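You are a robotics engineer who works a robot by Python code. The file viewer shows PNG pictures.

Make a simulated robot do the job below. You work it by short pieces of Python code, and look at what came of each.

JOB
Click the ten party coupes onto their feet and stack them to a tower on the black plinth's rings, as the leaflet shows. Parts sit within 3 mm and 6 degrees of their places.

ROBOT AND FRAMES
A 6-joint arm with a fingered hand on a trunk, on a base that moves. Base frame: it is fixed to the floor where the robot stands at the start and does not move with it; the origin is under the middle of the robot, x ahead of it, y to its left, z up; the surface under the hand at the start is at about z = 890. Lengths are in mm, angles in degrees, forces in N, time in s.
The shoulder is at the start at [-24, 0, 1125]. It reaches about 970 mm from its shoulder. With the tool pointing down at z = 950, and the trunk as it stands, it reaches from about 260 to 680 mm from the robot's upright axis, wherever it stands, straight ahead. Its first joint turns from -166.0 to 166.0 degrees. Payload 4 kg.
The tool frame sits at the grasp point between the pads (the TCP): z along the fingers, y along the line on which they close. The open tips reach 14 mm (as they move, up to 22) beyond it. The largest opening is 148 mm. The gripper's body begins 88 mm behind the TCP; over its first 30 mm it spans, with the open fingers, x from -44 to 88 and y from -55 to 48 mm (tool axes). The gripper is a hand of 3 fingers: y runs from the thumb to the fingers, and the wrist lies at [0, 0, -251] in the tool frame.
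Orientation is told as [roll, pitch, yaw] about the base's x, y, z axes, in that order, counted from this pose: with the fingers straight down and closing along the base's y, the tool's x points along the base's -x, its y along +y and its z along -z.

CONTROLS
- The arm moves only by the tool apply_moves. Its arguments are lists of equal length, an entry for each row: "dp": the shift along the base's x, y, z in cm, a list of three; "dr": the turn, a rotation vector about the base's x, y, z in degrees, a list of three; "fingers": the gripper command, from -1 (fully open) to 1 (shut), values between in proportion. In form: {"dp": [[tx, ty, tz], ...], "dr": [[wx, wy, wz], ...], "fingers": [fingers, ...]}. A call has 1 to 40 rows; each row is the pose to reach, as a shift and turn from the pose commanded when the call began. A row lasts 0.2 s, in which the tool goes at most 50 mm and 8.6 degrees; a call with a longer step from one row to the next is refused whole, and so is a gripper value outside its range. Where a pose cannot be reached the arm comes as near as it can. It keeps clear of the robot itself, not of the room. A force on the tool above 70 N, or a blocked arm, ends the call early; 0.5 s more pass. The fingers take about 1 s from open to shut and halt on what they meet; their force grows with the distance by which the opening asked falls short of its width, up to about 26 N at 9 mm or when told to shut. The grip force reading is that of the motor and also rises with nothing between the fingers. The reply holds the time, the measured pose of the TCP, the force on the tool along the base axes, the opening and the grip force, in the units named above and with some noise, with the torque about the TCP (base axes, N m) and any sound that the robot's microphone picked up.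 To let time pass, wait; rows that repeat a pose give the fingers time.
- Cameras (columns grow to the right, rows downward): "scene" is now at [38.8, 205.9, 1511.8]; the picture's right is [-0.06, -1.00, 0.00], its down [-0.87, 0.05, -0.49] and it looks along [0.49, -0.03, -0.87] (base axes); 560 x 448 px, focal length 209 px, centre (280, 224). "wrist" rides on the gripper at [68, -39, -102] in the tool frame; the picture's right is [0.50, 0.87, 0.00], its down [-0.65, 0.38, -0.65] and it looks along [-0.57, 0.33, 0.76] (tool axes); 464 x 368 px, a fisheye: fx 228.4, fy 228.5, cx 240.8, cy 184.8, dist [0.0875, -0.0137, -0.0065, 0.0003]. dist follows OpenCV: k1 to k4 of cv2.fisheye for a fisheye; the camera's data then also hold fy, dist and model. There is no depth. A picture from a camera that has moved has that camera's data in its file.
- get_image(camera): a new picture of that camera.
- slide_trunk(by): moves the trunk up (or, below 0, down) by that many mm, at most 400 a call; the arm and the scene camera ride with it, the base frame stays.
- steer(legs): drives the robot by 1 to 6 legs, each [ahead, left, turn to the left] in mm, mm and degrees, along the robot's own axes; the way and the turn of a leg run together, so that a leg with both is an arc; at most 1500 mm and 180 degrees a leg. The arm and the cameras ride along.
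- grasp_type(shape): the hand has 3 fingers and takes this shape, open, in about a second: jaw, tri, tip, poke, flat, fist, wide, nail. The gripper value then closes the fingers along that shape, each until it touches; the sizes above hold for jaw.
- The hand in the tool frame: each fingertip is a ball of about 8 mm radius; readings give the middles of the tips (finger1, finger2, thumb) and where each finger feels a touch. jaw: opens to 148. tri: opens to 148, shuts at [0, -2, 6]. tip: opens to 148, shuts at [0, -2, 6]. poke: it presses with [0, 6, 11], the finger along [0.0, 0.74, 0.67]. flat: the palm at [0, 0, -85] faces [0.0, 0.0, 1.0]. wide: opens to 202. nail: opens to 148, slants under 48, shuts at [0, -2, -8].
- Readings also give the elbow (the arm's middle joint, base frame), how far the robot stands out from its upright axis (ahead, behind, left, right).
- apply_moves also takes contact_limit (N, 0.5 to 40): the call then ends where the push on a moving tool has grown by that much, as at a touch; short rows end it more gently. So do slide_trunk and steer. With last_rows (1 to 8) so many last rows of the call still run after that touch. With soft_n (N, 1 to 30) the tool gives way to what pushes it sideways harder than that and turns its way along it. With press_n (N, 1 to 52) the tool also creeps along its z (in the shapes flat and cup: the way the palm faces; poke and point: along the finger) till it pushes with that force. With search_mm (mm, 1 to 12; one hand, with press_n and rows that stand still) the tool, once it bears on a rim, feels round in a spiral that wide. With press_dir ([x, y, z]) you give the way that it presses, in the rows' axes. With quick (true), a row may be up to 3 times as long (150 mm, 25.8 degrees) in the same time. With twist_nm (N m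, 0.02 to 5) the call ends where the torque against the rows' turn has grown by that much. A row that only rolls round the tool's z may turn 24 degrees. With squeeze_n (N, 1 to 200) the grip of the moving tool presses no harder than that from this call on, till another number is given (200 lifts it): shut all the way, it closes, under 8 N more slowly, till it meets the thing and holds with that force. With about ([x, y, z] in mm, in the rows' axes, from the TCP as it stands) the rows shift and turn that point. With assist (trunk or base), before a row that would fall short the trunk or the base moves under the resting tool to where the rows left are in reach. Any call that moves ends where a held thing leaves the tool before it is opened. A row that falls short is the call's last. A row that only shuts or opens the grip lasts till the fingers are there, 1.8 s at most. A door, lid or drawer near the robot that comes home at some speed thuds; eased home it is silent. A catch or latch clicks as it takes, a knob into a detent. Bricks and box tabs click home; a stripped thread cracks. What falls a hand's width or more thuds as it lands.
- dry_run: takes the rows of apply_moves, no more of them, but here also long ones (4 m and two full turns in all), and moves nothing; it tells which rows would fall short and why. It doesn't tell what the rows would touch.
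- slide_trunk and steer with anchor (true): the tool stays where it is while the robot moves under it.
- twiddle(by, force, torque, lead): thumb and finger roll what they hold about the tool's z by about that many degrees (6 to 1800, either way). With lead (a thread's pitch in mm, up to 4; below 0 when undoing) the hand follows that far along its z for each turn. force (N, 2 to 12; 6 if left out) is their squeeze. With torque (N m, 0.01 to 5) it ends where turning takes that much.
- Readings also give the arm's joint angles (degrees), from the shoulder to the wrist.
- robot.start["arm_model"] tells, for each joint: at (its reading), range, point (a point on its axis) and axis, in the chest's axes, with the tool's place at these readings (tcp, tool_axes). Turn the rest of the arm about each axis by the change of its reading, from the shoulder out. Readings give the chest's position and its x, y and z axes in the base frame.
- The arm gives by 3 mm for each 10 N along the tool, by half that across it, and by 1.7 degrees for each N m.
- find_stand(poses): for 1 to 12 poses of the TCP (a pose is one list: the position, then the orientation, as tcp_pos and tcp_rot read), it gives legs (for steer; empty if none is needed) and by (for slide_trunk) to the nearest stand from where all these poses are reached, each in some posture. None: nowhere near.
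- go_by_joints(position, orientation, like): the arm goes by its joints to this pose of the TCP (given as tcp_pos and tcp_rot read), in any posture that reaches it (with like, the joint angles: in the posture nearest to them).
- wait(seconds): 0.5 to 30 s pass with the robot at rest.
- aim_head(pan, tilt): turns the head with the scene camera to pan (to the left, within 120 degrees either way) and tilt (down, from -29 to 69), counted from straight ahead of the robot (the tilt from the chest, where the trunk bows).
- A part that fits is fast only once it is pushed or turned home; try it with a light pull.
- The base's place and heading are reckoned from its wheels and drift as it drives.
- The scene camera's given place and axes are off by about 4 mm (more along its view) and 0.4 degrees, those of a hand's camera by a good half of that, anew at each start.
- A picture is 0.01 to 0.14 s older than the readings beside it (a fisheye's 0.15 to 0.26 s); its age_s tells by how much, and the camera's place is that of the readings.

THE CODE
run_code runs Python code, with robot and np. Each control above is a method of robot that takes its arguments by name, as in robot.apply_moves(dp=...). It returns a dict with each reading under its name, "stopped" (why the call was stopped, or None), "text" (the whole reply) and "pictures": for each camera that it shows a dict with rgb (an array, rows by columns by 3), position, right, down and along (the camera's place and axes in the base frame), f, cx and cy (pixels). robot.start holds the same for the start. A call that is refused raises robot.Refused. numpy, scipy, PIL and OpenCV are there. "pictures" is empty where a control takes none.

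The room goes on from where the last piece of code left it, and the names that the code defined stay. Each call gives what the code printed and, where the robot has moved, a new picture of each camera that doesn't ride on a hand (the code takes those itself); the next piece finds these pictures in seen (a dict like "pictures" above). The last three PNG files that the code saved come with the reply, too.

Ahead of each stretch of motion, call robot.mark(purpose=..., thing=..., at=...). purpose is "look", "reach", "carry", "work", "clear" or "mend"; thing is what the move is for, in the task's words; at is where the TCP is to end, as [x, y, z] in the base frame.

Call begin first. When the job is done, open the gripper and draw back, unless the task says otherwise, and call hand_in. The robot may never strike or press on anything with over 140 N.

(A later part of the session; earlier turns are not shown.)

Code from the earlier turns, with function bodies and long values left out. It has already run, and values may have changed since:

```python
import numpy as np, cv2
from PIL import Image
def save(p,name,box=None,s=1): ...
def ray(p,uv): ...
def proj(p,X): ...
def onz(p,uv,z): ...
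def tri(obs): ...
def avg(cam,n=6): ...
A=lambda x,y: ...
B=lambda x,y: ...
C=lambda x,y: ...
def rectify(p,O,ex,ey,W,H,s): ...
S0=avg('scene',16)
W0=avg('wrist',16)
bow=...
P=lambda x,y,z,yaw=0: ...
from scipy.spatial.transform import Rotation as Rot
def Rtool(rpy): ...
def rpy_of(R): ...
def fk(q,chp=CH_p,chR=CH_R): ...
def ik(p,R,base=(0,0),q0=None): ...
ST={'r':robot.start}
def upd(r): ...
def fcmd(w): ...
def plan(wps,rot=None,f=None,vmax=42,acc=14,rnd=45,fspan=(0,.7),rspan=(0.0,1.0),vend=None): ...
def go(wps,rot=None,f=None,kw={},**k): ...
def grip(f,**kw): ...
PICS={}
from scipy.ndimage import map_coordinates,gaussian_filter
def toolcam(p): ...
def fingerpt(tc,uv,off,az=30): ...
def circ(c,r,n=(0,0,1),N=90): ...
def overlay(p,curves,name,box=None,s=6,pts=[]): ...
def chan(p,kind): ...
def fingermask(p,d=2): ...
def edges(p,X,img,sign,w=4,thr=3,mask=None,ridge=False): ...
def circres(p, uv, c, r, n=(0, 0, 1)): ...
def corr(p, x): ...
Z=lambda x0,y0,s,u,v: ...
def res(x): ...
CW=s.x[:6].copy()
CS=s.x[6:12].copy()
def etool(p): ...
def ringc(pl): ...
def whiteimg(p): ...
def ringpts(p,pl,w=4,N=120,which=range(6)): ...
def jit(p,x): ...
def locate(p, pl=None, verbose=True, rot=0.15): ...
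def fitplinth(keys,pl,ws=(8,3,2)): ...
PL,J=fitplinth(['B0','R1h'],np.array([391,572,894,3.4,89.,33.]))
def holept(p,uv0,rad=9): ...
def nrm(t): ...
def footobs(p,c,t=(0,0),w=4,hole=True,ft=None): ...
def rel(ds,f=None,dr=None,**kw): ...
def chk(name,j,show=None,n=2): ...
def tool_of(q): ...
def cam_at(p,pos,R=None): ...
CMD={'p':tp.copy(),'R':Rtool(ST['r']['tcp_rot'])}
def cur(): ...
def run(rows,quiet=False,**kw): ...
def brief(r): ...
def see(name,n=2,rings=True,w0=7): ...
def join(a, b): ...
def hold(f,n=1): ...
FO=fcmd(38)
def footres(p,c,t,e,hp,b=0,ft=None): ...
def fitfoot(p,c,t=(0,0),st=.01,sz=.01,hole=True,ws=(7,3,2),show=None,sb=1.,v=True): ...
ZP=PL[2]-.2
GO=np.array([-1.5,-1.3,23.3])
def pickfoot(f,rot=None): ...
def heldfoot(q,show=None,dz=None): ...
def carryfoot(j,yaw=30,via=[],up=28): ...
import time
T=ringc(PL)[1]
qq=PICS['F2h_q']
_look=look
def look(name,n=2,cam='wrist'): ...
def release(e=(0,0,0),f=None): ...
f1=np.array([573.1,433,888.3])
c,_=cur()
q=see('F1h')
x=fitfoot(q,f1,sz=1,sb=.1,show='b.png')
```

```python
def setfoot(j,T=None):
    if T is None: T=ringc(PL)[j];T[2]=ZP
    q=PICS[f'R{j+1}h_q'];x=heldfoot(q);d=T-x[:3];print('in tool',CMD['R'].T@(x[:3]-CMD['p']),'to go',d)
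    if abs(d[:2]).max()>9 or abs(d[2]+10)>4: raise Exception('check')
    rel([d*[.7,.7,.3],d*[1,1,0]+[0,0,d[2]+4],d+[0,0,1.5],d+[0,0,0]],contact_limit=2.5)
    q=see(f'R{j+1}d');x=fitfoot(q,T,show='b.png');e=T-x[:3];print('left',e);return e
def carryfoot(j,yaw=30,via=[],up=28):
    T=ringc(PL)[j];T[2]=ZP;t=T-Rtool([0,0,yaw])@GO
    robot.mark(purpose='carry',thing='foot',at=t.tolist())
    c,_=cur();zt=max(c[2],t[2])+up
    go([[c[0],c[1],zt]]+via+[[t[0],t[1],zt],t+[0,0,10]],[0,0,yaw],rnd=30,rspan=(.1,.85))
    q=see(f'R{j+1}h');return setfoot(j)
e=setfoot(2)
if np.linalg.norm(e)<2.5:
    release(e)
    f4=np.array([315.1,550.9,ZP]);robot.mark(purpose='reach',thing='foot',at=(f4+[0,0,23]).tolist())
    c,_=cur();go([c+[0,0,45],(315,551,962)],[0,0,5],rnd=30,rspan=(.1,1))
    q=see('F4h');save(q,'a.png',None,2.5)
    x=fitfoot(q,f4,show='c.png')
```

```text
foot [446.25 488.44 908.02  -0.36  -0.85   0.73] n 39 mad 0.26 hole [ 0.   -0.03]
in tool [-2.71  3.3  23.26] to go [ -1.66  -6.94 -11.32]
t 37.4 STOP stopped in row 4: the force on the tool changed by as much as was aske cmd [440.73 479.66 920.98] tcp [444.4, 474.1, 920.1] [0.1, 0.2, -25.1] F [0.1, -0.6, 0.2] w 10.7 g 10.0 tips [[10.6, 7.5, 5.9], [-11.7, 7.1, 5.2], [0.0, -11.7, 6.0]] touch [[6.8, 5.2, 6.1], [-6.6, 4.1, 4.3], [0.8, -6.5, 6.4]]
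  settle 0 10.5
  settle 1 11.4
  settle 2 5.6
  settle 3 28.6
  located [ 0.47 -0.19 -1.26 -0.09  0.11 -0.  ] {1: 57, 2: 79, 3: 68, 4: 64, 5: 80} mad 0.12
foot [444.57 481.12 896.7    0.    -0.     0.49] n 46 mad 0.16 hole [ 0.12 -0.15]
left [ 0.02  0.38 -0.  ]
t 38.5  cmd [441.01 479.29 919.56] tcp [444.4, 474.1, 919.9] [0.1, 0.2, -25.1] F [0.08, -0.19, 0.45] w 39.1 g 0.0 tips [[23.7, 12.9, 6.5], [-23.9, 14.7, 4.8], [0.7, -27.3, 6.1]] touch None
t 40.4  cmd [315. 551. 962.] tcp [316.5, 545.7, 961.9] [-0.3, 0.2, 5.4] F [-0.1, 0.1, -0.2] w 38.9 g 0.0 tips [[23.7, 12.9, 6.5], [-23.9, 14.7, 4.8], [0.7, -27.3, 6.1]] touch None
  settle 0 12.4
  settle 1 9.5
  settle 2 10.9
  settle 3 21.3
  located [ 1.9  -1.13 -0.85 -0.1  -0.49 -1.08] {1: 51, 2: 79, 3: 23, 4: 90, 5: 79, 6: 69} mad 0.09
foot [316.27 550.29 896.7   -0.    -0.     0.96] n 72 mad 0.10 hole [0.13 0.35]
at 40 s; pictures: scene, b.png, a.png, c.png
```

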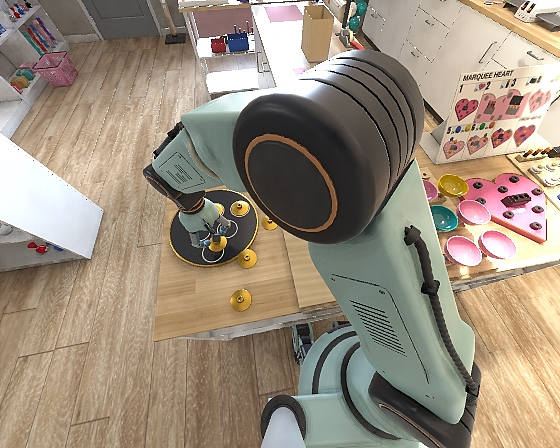

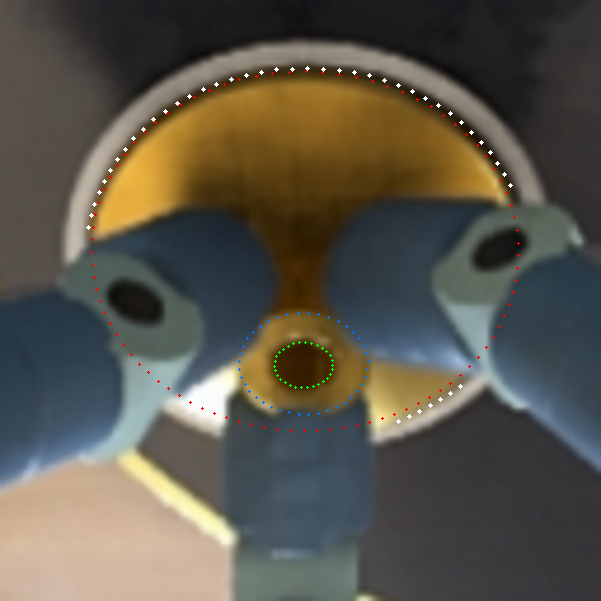

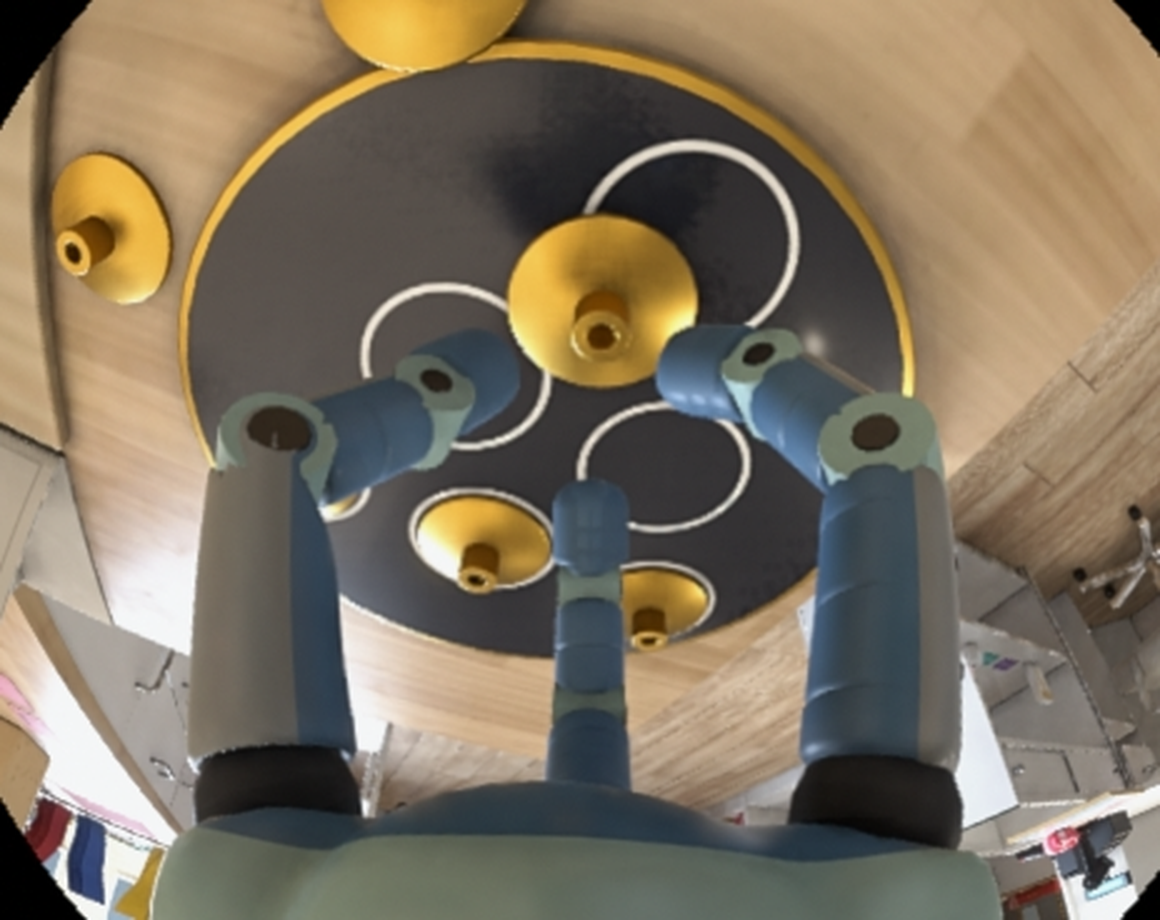

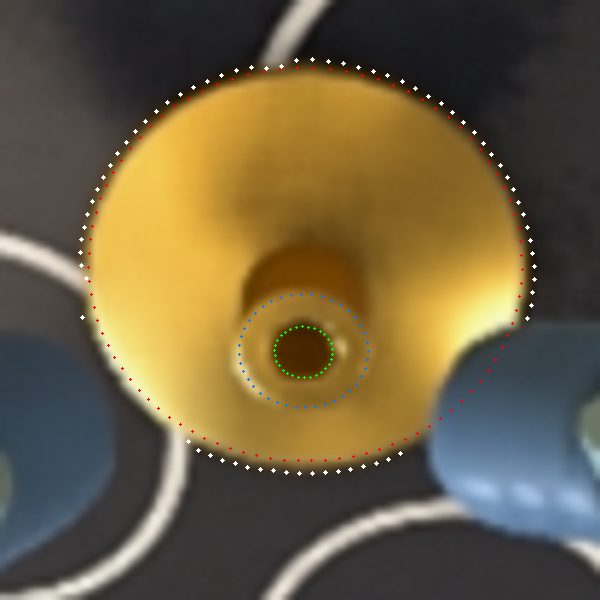

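```python
def look(name,n=2,cam='wrist',pause=True):
    if pause and ST.get('lastlook')!=ST['r']['time_s']: upd(robot.wait(seconds=.5))
    ST['lastlook']=ST['r']['time_s']
    return _look(name,n,cam)
CAMT=np.array([70.4,-41.2,-102.]);GO=np.array([0,0,23.3])
q=see('F4h');x=fitfoot(q,f4)
print(CMD['p'],ST['r']['tcp_pos'])
for j in [0,1]: print(j,ringc(PL)[j]-fitfoot(q,np.r_[ringc(PL)[j][:2],ZP])[:3])
pickfoot(x)
e=carryfoot(3,yaw=15,up=16)
```

```text
located [-0.61  4.    0.29 -0.04 -0.09 -0.07] {1: 48, 2: 86, 3: 26, 4: 97, 5: 79, 6: 67} mad 0.09
foot [316.28 550.31 896.7   -0.    -0.     0.94] n 73 mad 0.13 hole [0.11 0.35]
[318.17 552.27 962.02] [316.7, 545.4, 961.7]
foot [435.66 658.69 896.7    0.     0.     0.05] n 47 mad 0.27 hole [ 0.05 -0.49]
0 [-0.41 -0.32  0.2 ]
foot [440.12 569.55 896.7    0.     0.     0.35] n 64 mad 0.22 hole [ 0.35 -0.18]
1 [-0.2   0.38  0.2 ]
t 43.7  cmd [316.28 550.31 920.  ] tcp [315.0, 545.0, 920.8] [-0.4, 0.2, 5.2] F [0.02, 0.03, 0.06] w 8.7 g 8.3 tips [[10.8, 6.6, 6.7], [-14.3, 7.8, 5.7], [-0.2, -10.1, 6.0]] touch [[6.9, 3.0, 6.0], [-9.4, 4.6, 6.0], [-0.1, -4.8, 5.9]]
t 45.4  cmd [361.  610.1 930. ] tcp [360.4, 604.4, 930.8] [-0.1, -0.1, 14.8] F [-0.1, -0.8, -0.7] w 9.6 g 8.1 tips [[10.8, 6.6, 6.7], [-13.6, 7.8, 4.0], [-0.2, -10.1, 6.0]] touch [[5.7, 3.8, 6.4], [-9.1, 5.1, 6.0], [-0.1, -4.3, 6.0]]
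  located [-0.75 -0.34  0.79 -0.09 -0.09 -0.07] {1: 62, 2: 47, 3: 79, 4: 62, 5: 120, 6: 67} mad 0.09
foot [361.68 612.28 907.5   -0.85  -0.81   0.86] n 33 mad 0.17 hole [-0.02  0.04]
in tool [-1.87  2.35 23.3 ] to go [ -0.68  -2.17 -10.8 ]
t 47.0  cmd [359.8  607.35 920.  ] tcp [358.6, 602.0, 920.0] [-0.1, -0.1, 14.8] F [0.5, 0.3, 0.8] w 10.3 g 8.1 tips [[10.8, 6.6, 6.7], [-13.6, 7.8, 4.0], [-0.2, -10.1, 6.0]] touch [[7.3, 4.4, 6.9], [-9.2, 5.4, 5.0], [0.4, -5.1, 5.6]]
  located [-0.44  0.51 -0.21 -0.08 -0.06 -0.06] {1: 63, 2: 50, 3: 70, 4: 47, 5: 120, 6: 69} mad 0.10
foot [360.61 610.04 896.7   -0.     0.     0.36] n 50 mad 0.12 hole [-0.2  -0.05]
left [ 0.39  0.07 -0.  ]
at 48 s; pictures: scene, b.png
```

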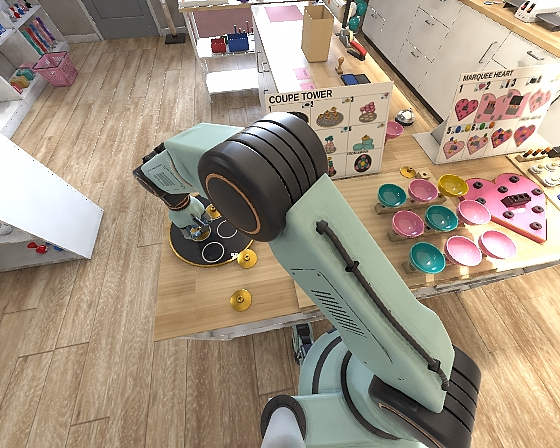

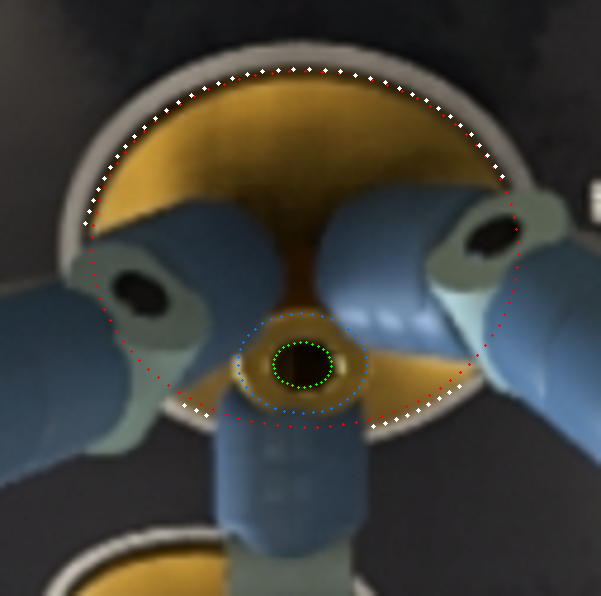

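```python
release(e)
def Rn(n,yaw):
    n=np.array(n,float);n/=np.linalg.norm(n);a=np.cross([0,0,1],n);s=np.linalg.norm(a)
    return Rot.from_rotvec(a/(s+1e-12)*np.arctan2(s,n[2])).as_matrix()@Rtool([0,0,yaw])
t5=np.array([-7.5,-6.5]);n5=nrm(t5);f5=np.array([258,455,893.])
robot.mark(purpose='reach',thing='foot',at=(f5+23*n5).tolist())
c,_=cur();go([c+[0,0,45],f5+n5*65],Rn(n5,15),rnd=30,rspan=(.15,1))
q=see('F5h');save(q,'a.png',None,2.5)
x=fitfoot(q,f5,t5,st=4,sz=1,sb=.3,show='b.png')
```

```text
t 48.7  cmd [359.53 607.66 919.78] tcp [358.6, 601.9, 919.8] [-0.1, -0.1, 14.8] F [-0.01, 0.08, 0.52] w 38.2 g 0.1 tips [[23.2, 13.7, 6.4], [-23.9, 13.6, 6.2], [-0.9, -26.2, 6.6]] touch None
t 51.0  cmd [249.57 447.7  957.04] tcp [249.1, 441.5, 956.2] [4.2, -8.7, 14.8] F [-0.5, -0.1, -0.7] w 38.2 g 0.0 tips [[23.3, 13.5, 6.5], [-23.9, 12.3, 6.2], [-0.9, -26.2, 6.6]] touch None
  located [-0.39  1.07 -1.44 -0.02 -0.32  0.01] {1: 17, 2: 38, 3: 69, 4: 28, 5: 66, 6: 120} mad 0.08
foot [258.22 455.57 893.72  -7.85  -5.97   0.37] n 66 mad 0.09 hole [-0.01 -0.02]
at 51 s; pictures: scene, a.png, b.png
```

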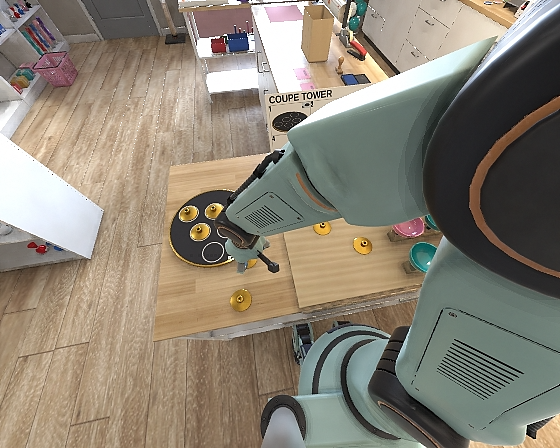

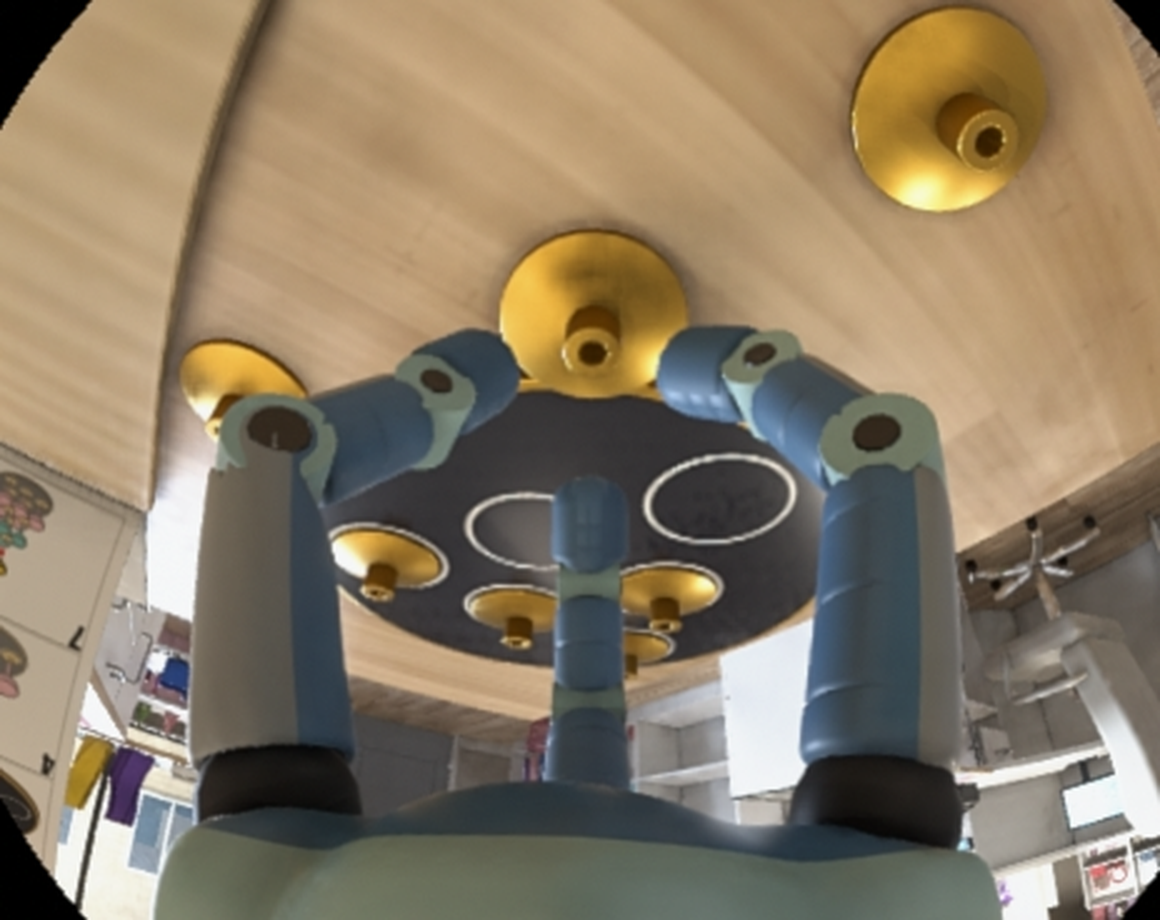

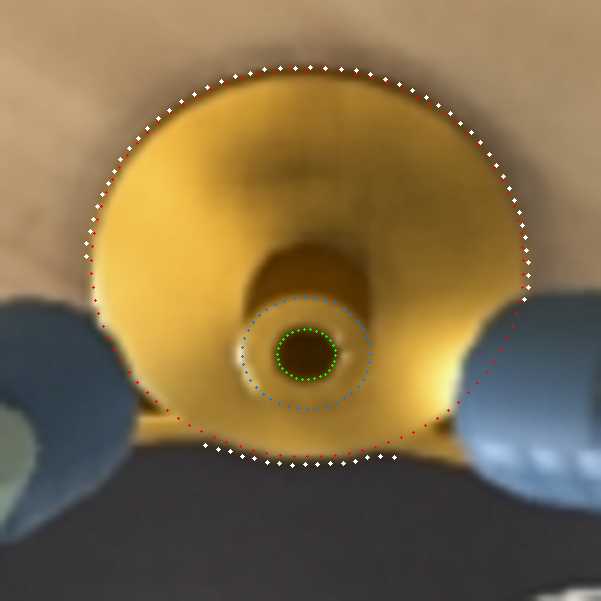

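```python
F6=fitfoot(q,np.array([138,471,888.5]),sz=.5,sb=.1)
GO=np.array([-.8,1.,23.3])
pickfoot(x)
e=carryfoot(5,yaw=15,up=22)
assert np.linalg.norm(e)<2.5
release(e)
f3=np.array([385,378,888.5]);robot.mark(purpose='reach',thing='foot',at=(f3+[0,0,23]).tolist())
c,_=cur();go([c+[0,0,45],(385,378,955)],[0,0,15],rnd=30)
q=see('F3h');save(q,'a.png',None,2.5)
x=fitfoot(q,f3,sz=.7,sb=.1,show='c.png')
```

```text
foot [137.33 472.92 888.83  -0.    -0.     0.05] n 68 mad 0.11 hole [-0.08  0.01]
t 54.2  cmd [254.7  451.79 916.48] tcp [252.9, 445.0, 918.1] [4.3, -8.9, 15.0] F [0.06, 0.18, 0.23] w 11.4 g 11.9 tips [[12.6, 7.5, 4.8], [-9.8, 6.5, 4.2], [0.6, -12.0, 5.1]] touch [[7.5, 4.4, 5.3], [-5.3, 3.8, 4.5], [0.1, -6.4, 4.6]]
t 56.0  cmd [286.24 560.67 930.  ] tcp [285.7, 553.6, 931.6] [-0.4, 0.2, 15.2] F [-0.1, -0.1, 0.0] w 11.2 g 12.2 tips [[12.6, 7.5, 4.8], [-9.8, 6.5, 4.2], [0.6, -12.0, 5.1]] touch [[8.0, 3.9, 5.4], [-6.7, 3.4, 5.4], [-0.1, -6.0, 5.6]]
  located [ 0.51 -0.15  1.45 -0.09 -0.1  -0.05] {1: 35, 2: 40, 3: 86, 4: 67, 5: 59, 6: 37} mad 0.12
foot [284.97 560.2  908.27   1.21  -0.92   0.59] n 47 mad 0.29 hole [ 0.12 -0.11]
in tool [ 1.97  0.42 23.2 ] to go [  1.78   1.64 -11.57]
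t 58.2 STOP stopped in row 4: the force on the tool changed by as much as was aske cmd [288.77 561.95 919.77] tcp [287.7, 554.6, 919.9] [-0.3, 0.1, 15.2] F [-0.7, 0.8, 0.2] w 12.1 g 12.3 tips [[12.3, 7.9, 4.4], [-10.6, 6.7, 6.6], [-0.3, -11.0, 5.0]] touch [[7.8, 5.0, 5.2], [-6.7, 2.5, 5.5], [0.4, -5.2, 4.8]]
  located [-0.65 -0.15 -0.17 -0.06 -0.17 -0.07] {1: 38, 2: 38, 3: 83, 4: 65, 5: 72, 6: 64} mad 0.11
foot [287.   561.55 896.7    0.     0.     0.37] n 50 mad 0.13 hole [-0.02 -0.18]
left [-0.24  0.3  -0.  ]
t 59.9  cmd [288.48 561.62 919.72] tcp [287.7, 554.6, 919.6] [-0.3, 0.2, 15.2] F [0.25, 0.06, 0.76] w 39.9 g 0.0 tips [[24.4, 14.0, 5.9], [-24.1, 14.8, 5.3], [0.1, -26.3, 4.5]] touch None
t 62.0  cmd [385. 378. 955.] tcp [384.6, 371.9, 955.8] [-0.1, 0.1, 15.1] F [0.1, -1.3, -0.1] w 39.9 g 0.1 tips [[24.4, 14.0, 5.9], [-24.1, 14.8, 5.3], [0.1, -26.3, 4.5]] touch None
  located [-0.16  1.26 -0.24  0.04  0.04  0.02] {1: 6, 2: 59, 3: 57, 4: 16, 5: 36, 6: 86} mad 0.13
foot [385.06 378.93 888.82   0.    -0.     0.02] n 81 mad 0.21 hole [ 0.07 -0.16]
at 63 s; pictures: scene, b.png, a.png, c.png
```

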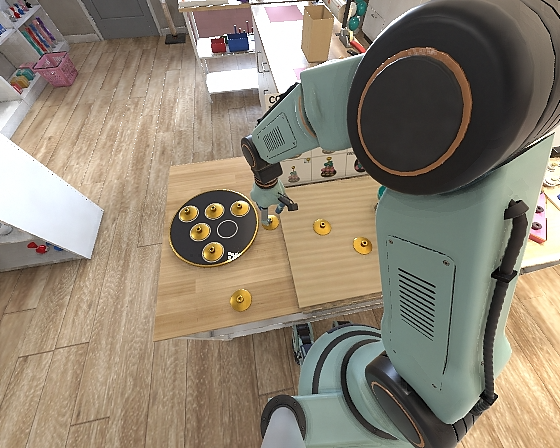

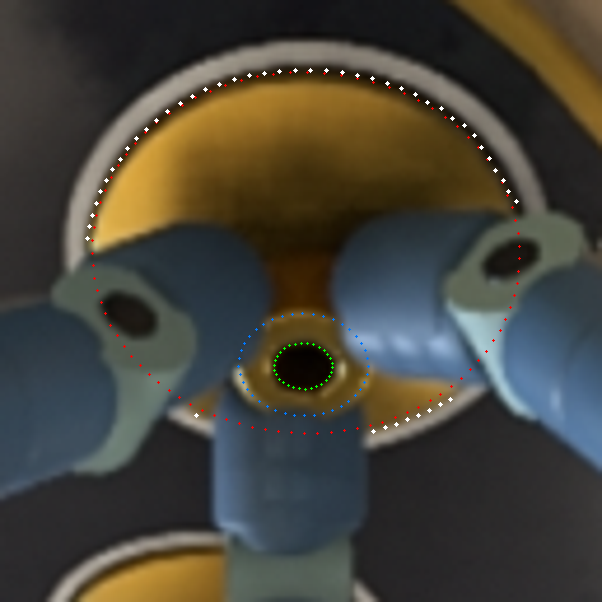

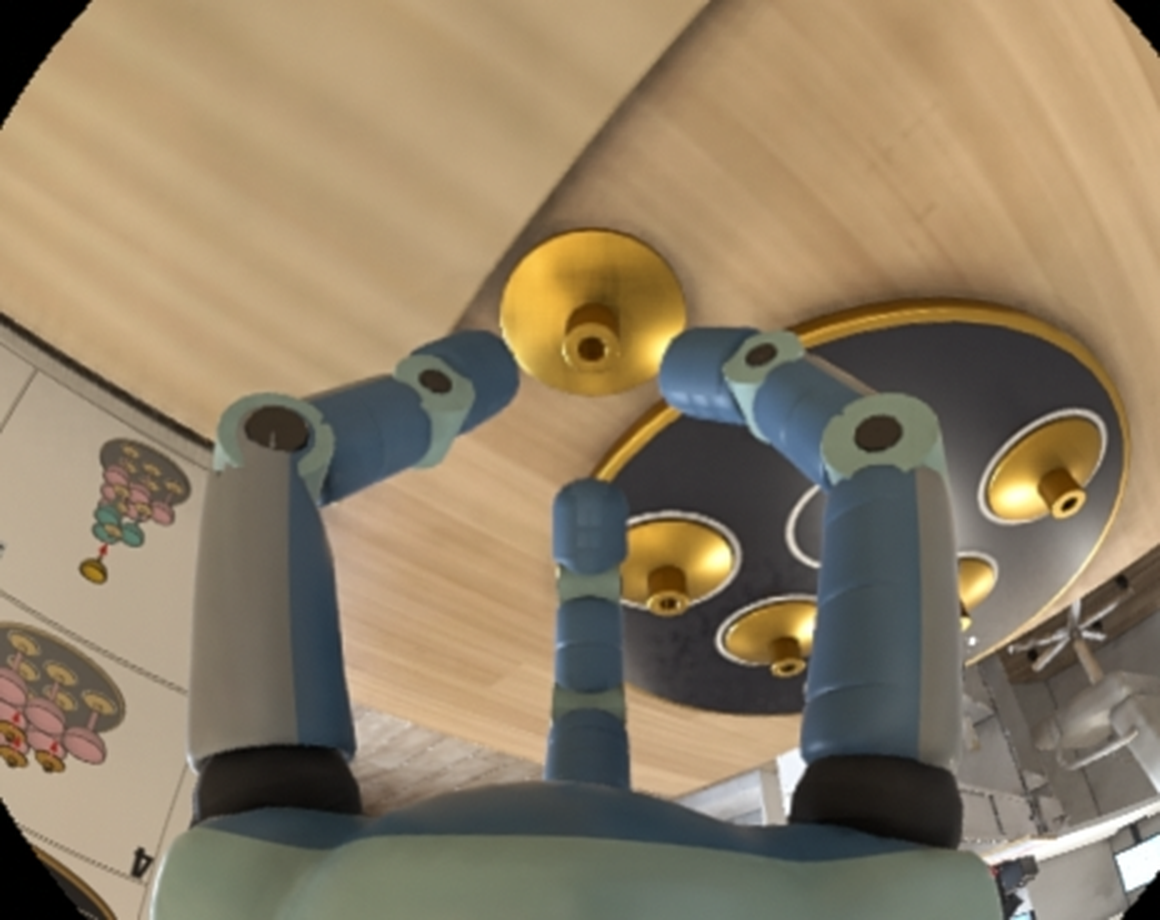

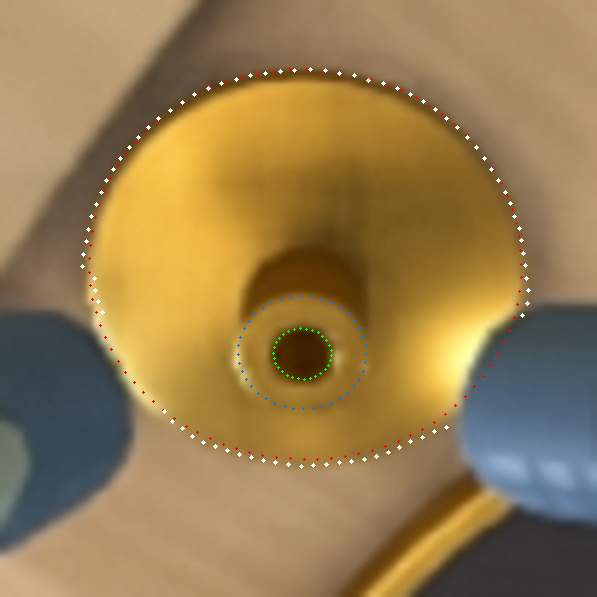

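```python
GO=np.array([-.3,.7,23.3])
pickfoot(x)
e=carryfoot(4,yaw=5,up=26)
assert np.linalg.norm(e)<2.5
release(e)
S2=avg('scene',8);PICS['S2']=S2
save(S2,'a.png',(365,160,535,300),8)
save(W0,'c.png',(115,150,185,220),12)
```

```text
t 65.5  cmd [384.96 378.18 912.12] tcp [383.9, 370.0, 912.5] [-0.2, 0.1, 15.1] F [0.11, -0.07, 0.17] w 14.4 g 12.0 tips [[9.9, 7.5, 5.6], [-11.3, 5.3, 5.0], [0.2, -12.9, 4.6]] touch [[5.2, 6.2, 5.3], [-8.0, 1.8, 5.0], [0.8, -6.9, 4.4]]
t 67.6  cmd [365.43 520.95 930.  ] tcp [365.0, 512.6, 929.7] [-0.1, 0.1, 5.0] F [-0.3, 0.3, 0.3] w 14.4 g 12.2 tips [[10.7, 7.4, 4.9], [-10.9, 5.7, 4.8], [0.2, -12.9, 4.6]] touch [[6.4, 5.5, 5.4], [-7.3, 1.8, 4.8], [1.2, -7.3, 5.0]]
  located [-0.76 -1.15 -0.79 -0.11 -0.27 -0.11] {1: 47, 2: 72, 3: 42, 4: 41, 5: 23, 6: 120} mad 0.18
foot [365.24 518.73 906.19   0.01   0.34   0.79] n 33 mad 0.23 hole [ 0.01 -0.01]
in tool [ 0.06 -0.74 23.27] to go [ 0.43  2.94 -9.49]
t 69.3  cmd [365.67 522.42 919.97] tcp [365.8, 516.0, 920.4] [-0.1, 0.1, 5.0] F [0.5, -0.9, 0.4] w 14.3 g 11.9 tips [[12.0, 5.7, 5.5], [-10.7, 6.4, 5.2], [0.2, -12.9, 4.6]] touch [[5.8, 5.7, 5.3], [-6.4, 1.8, 4.8], [0.5, -7.4, 4.9]]
  located [-0.64  0.31 -0.05 -0.04 -0.29 -0.11] {1: 44, 2: 71, 3: 49, 4: 38, 5: 49, 6: 120} mad 0.15
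foot [365.62 521.66 896.7    0.     0.     0.71] n 51 mad 0.13 hole [-0.05 -0.35]
left [ 0.05  0.01 -0.  ]
t 71.1  cmd [365.62 522.53 920.24] tcp [365.7, 515.9, 920.5] [0.0, 0.1, 5.0] F [-0.19, -0.08, 0.04] w 38.6 g 0.1 tips [[23.2, 13.7, 4.6], [-23.9, 14.2, 5.6], [-0.6, -26.7, 5.4]] touch None
at 71 s; pictures: scene, b.png, a.png, c.png
```

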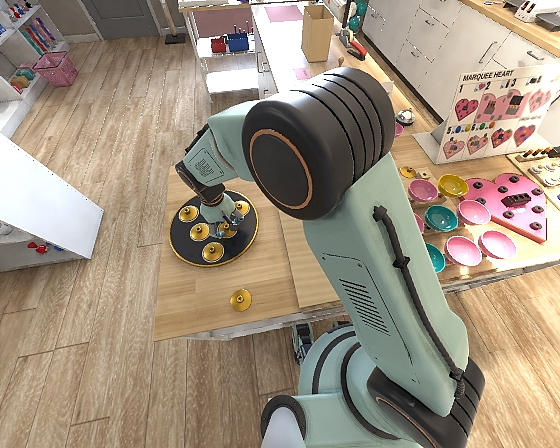

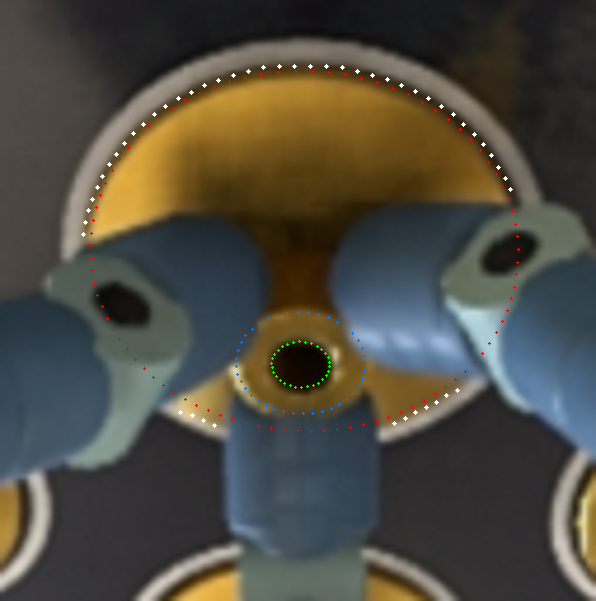

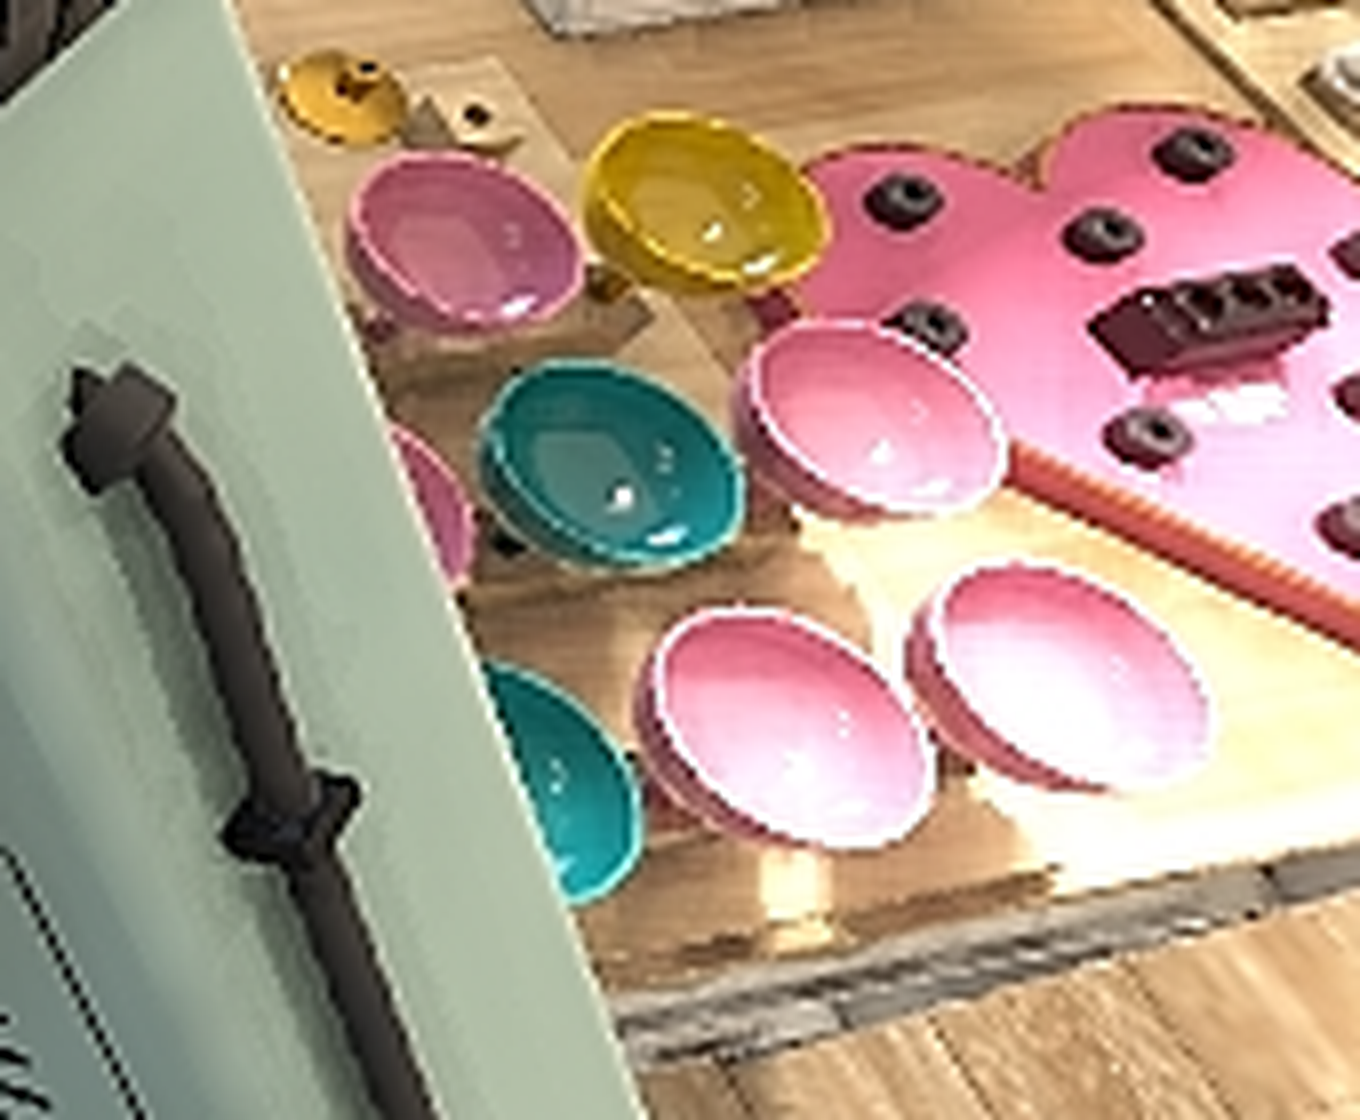

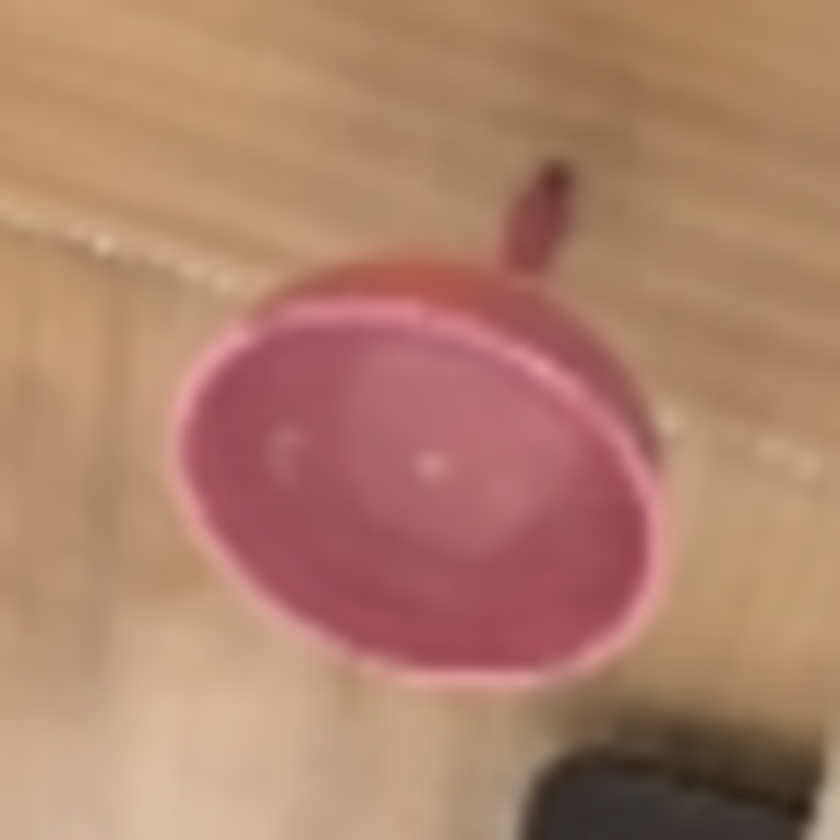

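```python
qs=corr(S0,CS)
BW=np.array([onz(qs,proj(S0,b),985)[0] for b in bow]);print(BW)
b=BW[3];robot.mark(purpose='reach',thing='pink coupe bowl',at=b.tolist())
c,_=cur();rows=plan([c+[0,0,70],(330,200,1050),(b[0],b[1],1035)],[0,0,15],fcmd(30),rnd=70,fspan=(.2,.6))
print(robot.dry_run(**rows)['text']);run(rows)
q=see('P1h',rings=False);save(q,'a.png',None,3)
```

```text
[[ 404.25  -10.02  985.  ]
 [ 416.37 -114.45  985.  ]
 [ 429.08 -218.71  985.  ]
 [ 299.49  -21.81  985.  ]
 [ 312.31 -126.81  985.  ]
 [ 325.1  -231.04  985.  ]
 [ 195.39  -34.2   985.  ]
 [ 207.68 -139.77  985.  ]
 [ 219.36 -243.36  985.  ]]
every row is in reach
fingertips at the last pose, as now bent (base frame): [[273.0, -22.0, 1031.0], [317.0, -9.0, 1030.0], [306.0, -55.0, 1030.0]]
t 75.1  cmd [ 299.49  -21.81 1035.  ] tcp [298.6, -27.8, 1036.6] [-0.1, -0.2, 15.4] F [0.4, -0.2, -1.0] w 30.9 g 0.1 tips [[20.1, 10.4, 5.5], [-19.9, 11.2, 5.8], [0.0, -23.3, 6.3]] touch None
at 76 s; pictures: scene, a.png
```

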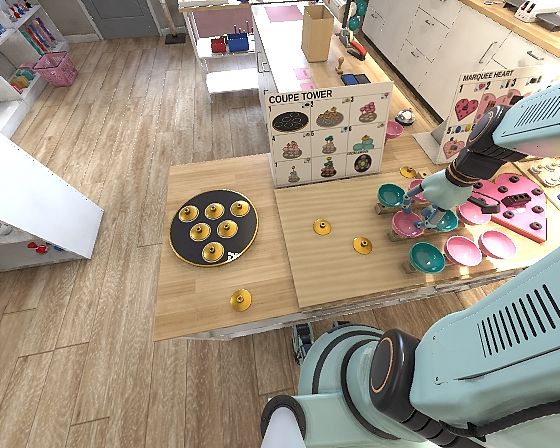

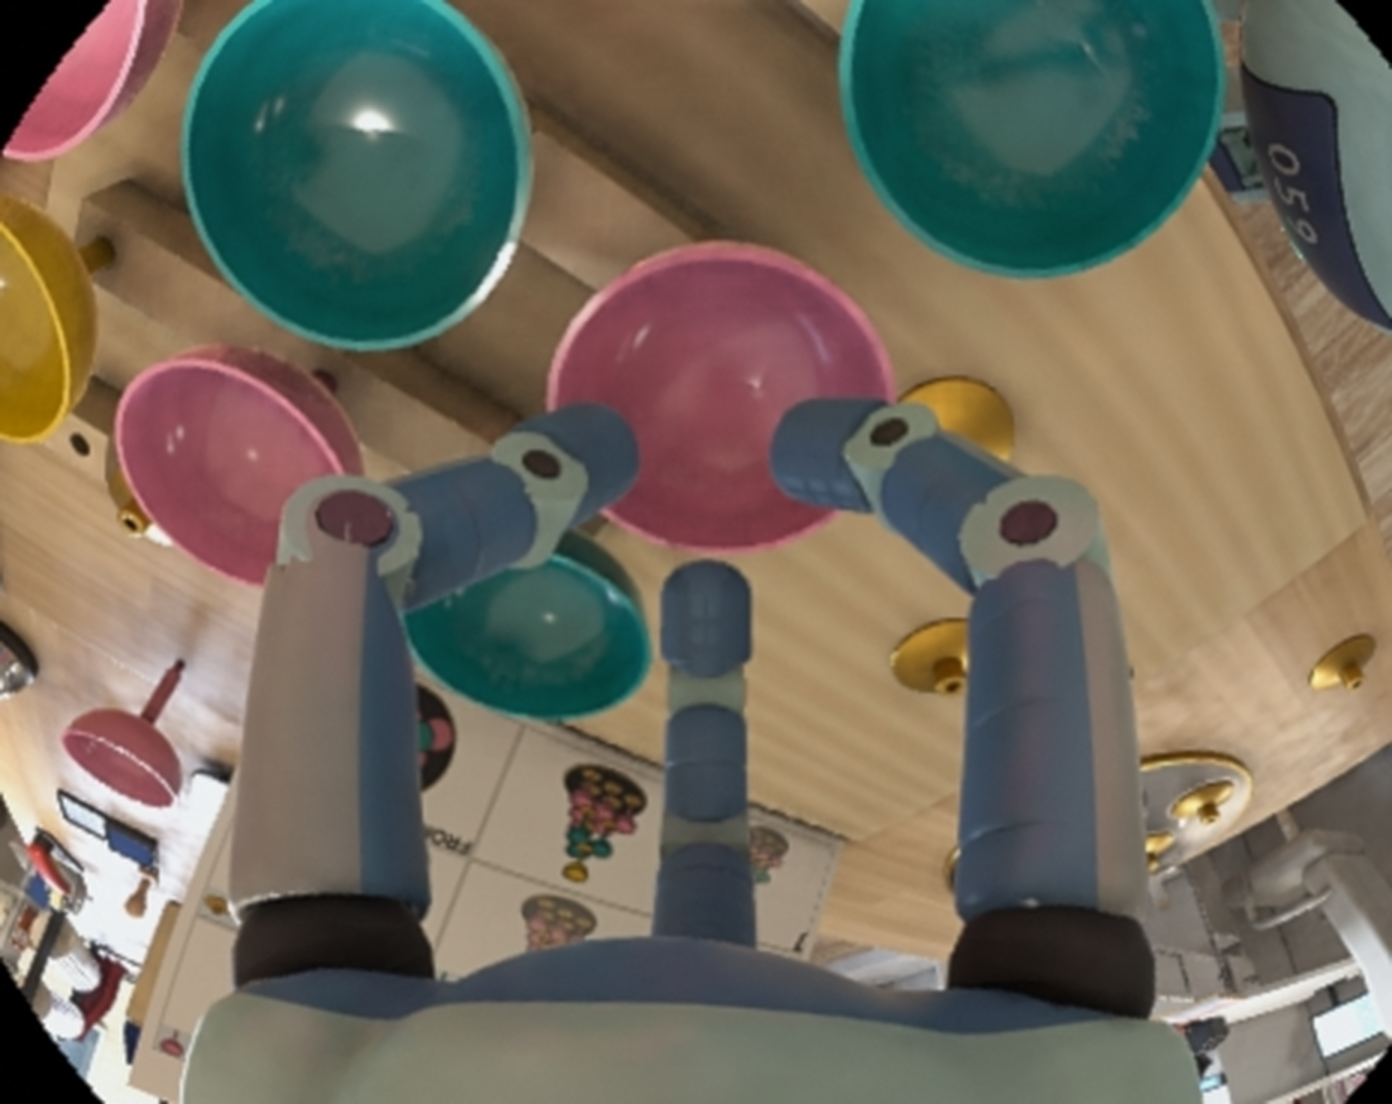

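```python
lone=tri([(q,C(181,661)),(corr(S0,CS),Z(320,100,10,273,517)),(corr(W0,CW),Z(100,50,7,429,795))]);print(lone)
L0=onz(q,C(181,661),888.7)[0];print(L0)
L0=q['position']+ray(q,C(181,661))[0]*np.linalg.norm(lone[0]-q['position'])
v=L0-q['position'];v[2]=0;v/=np.linalg.norm(v);ex=np.array([v[1],-v[0],0])
im=rectify(q,L0-60*ex+[0,0,115],ex,np.array([0,0,-1.]),120,125,7)
for k in range(0,120,10): cv2.line(im,(0,(115-k)*7),(12,(115-k)*7),(0,0,255),1);cv2.line(im,(k*7,0),(k*7,12),(0,0,255),1)
Image.fromarray(im).save('a.png')
save(q,'b.png',(175,70,305,195),8)
save(q,'c.png',(10,50,190,200),6)
```

```text
(array([ 731.98, -122.41,  884.15]), [array([-0.1, -0. ]), array([0.1, 0.2]), array([0. , 0.5])])
[ 723.03 -121.48  888.7 ]
at 76 s; pictures: a.png, b.png, c.png
```

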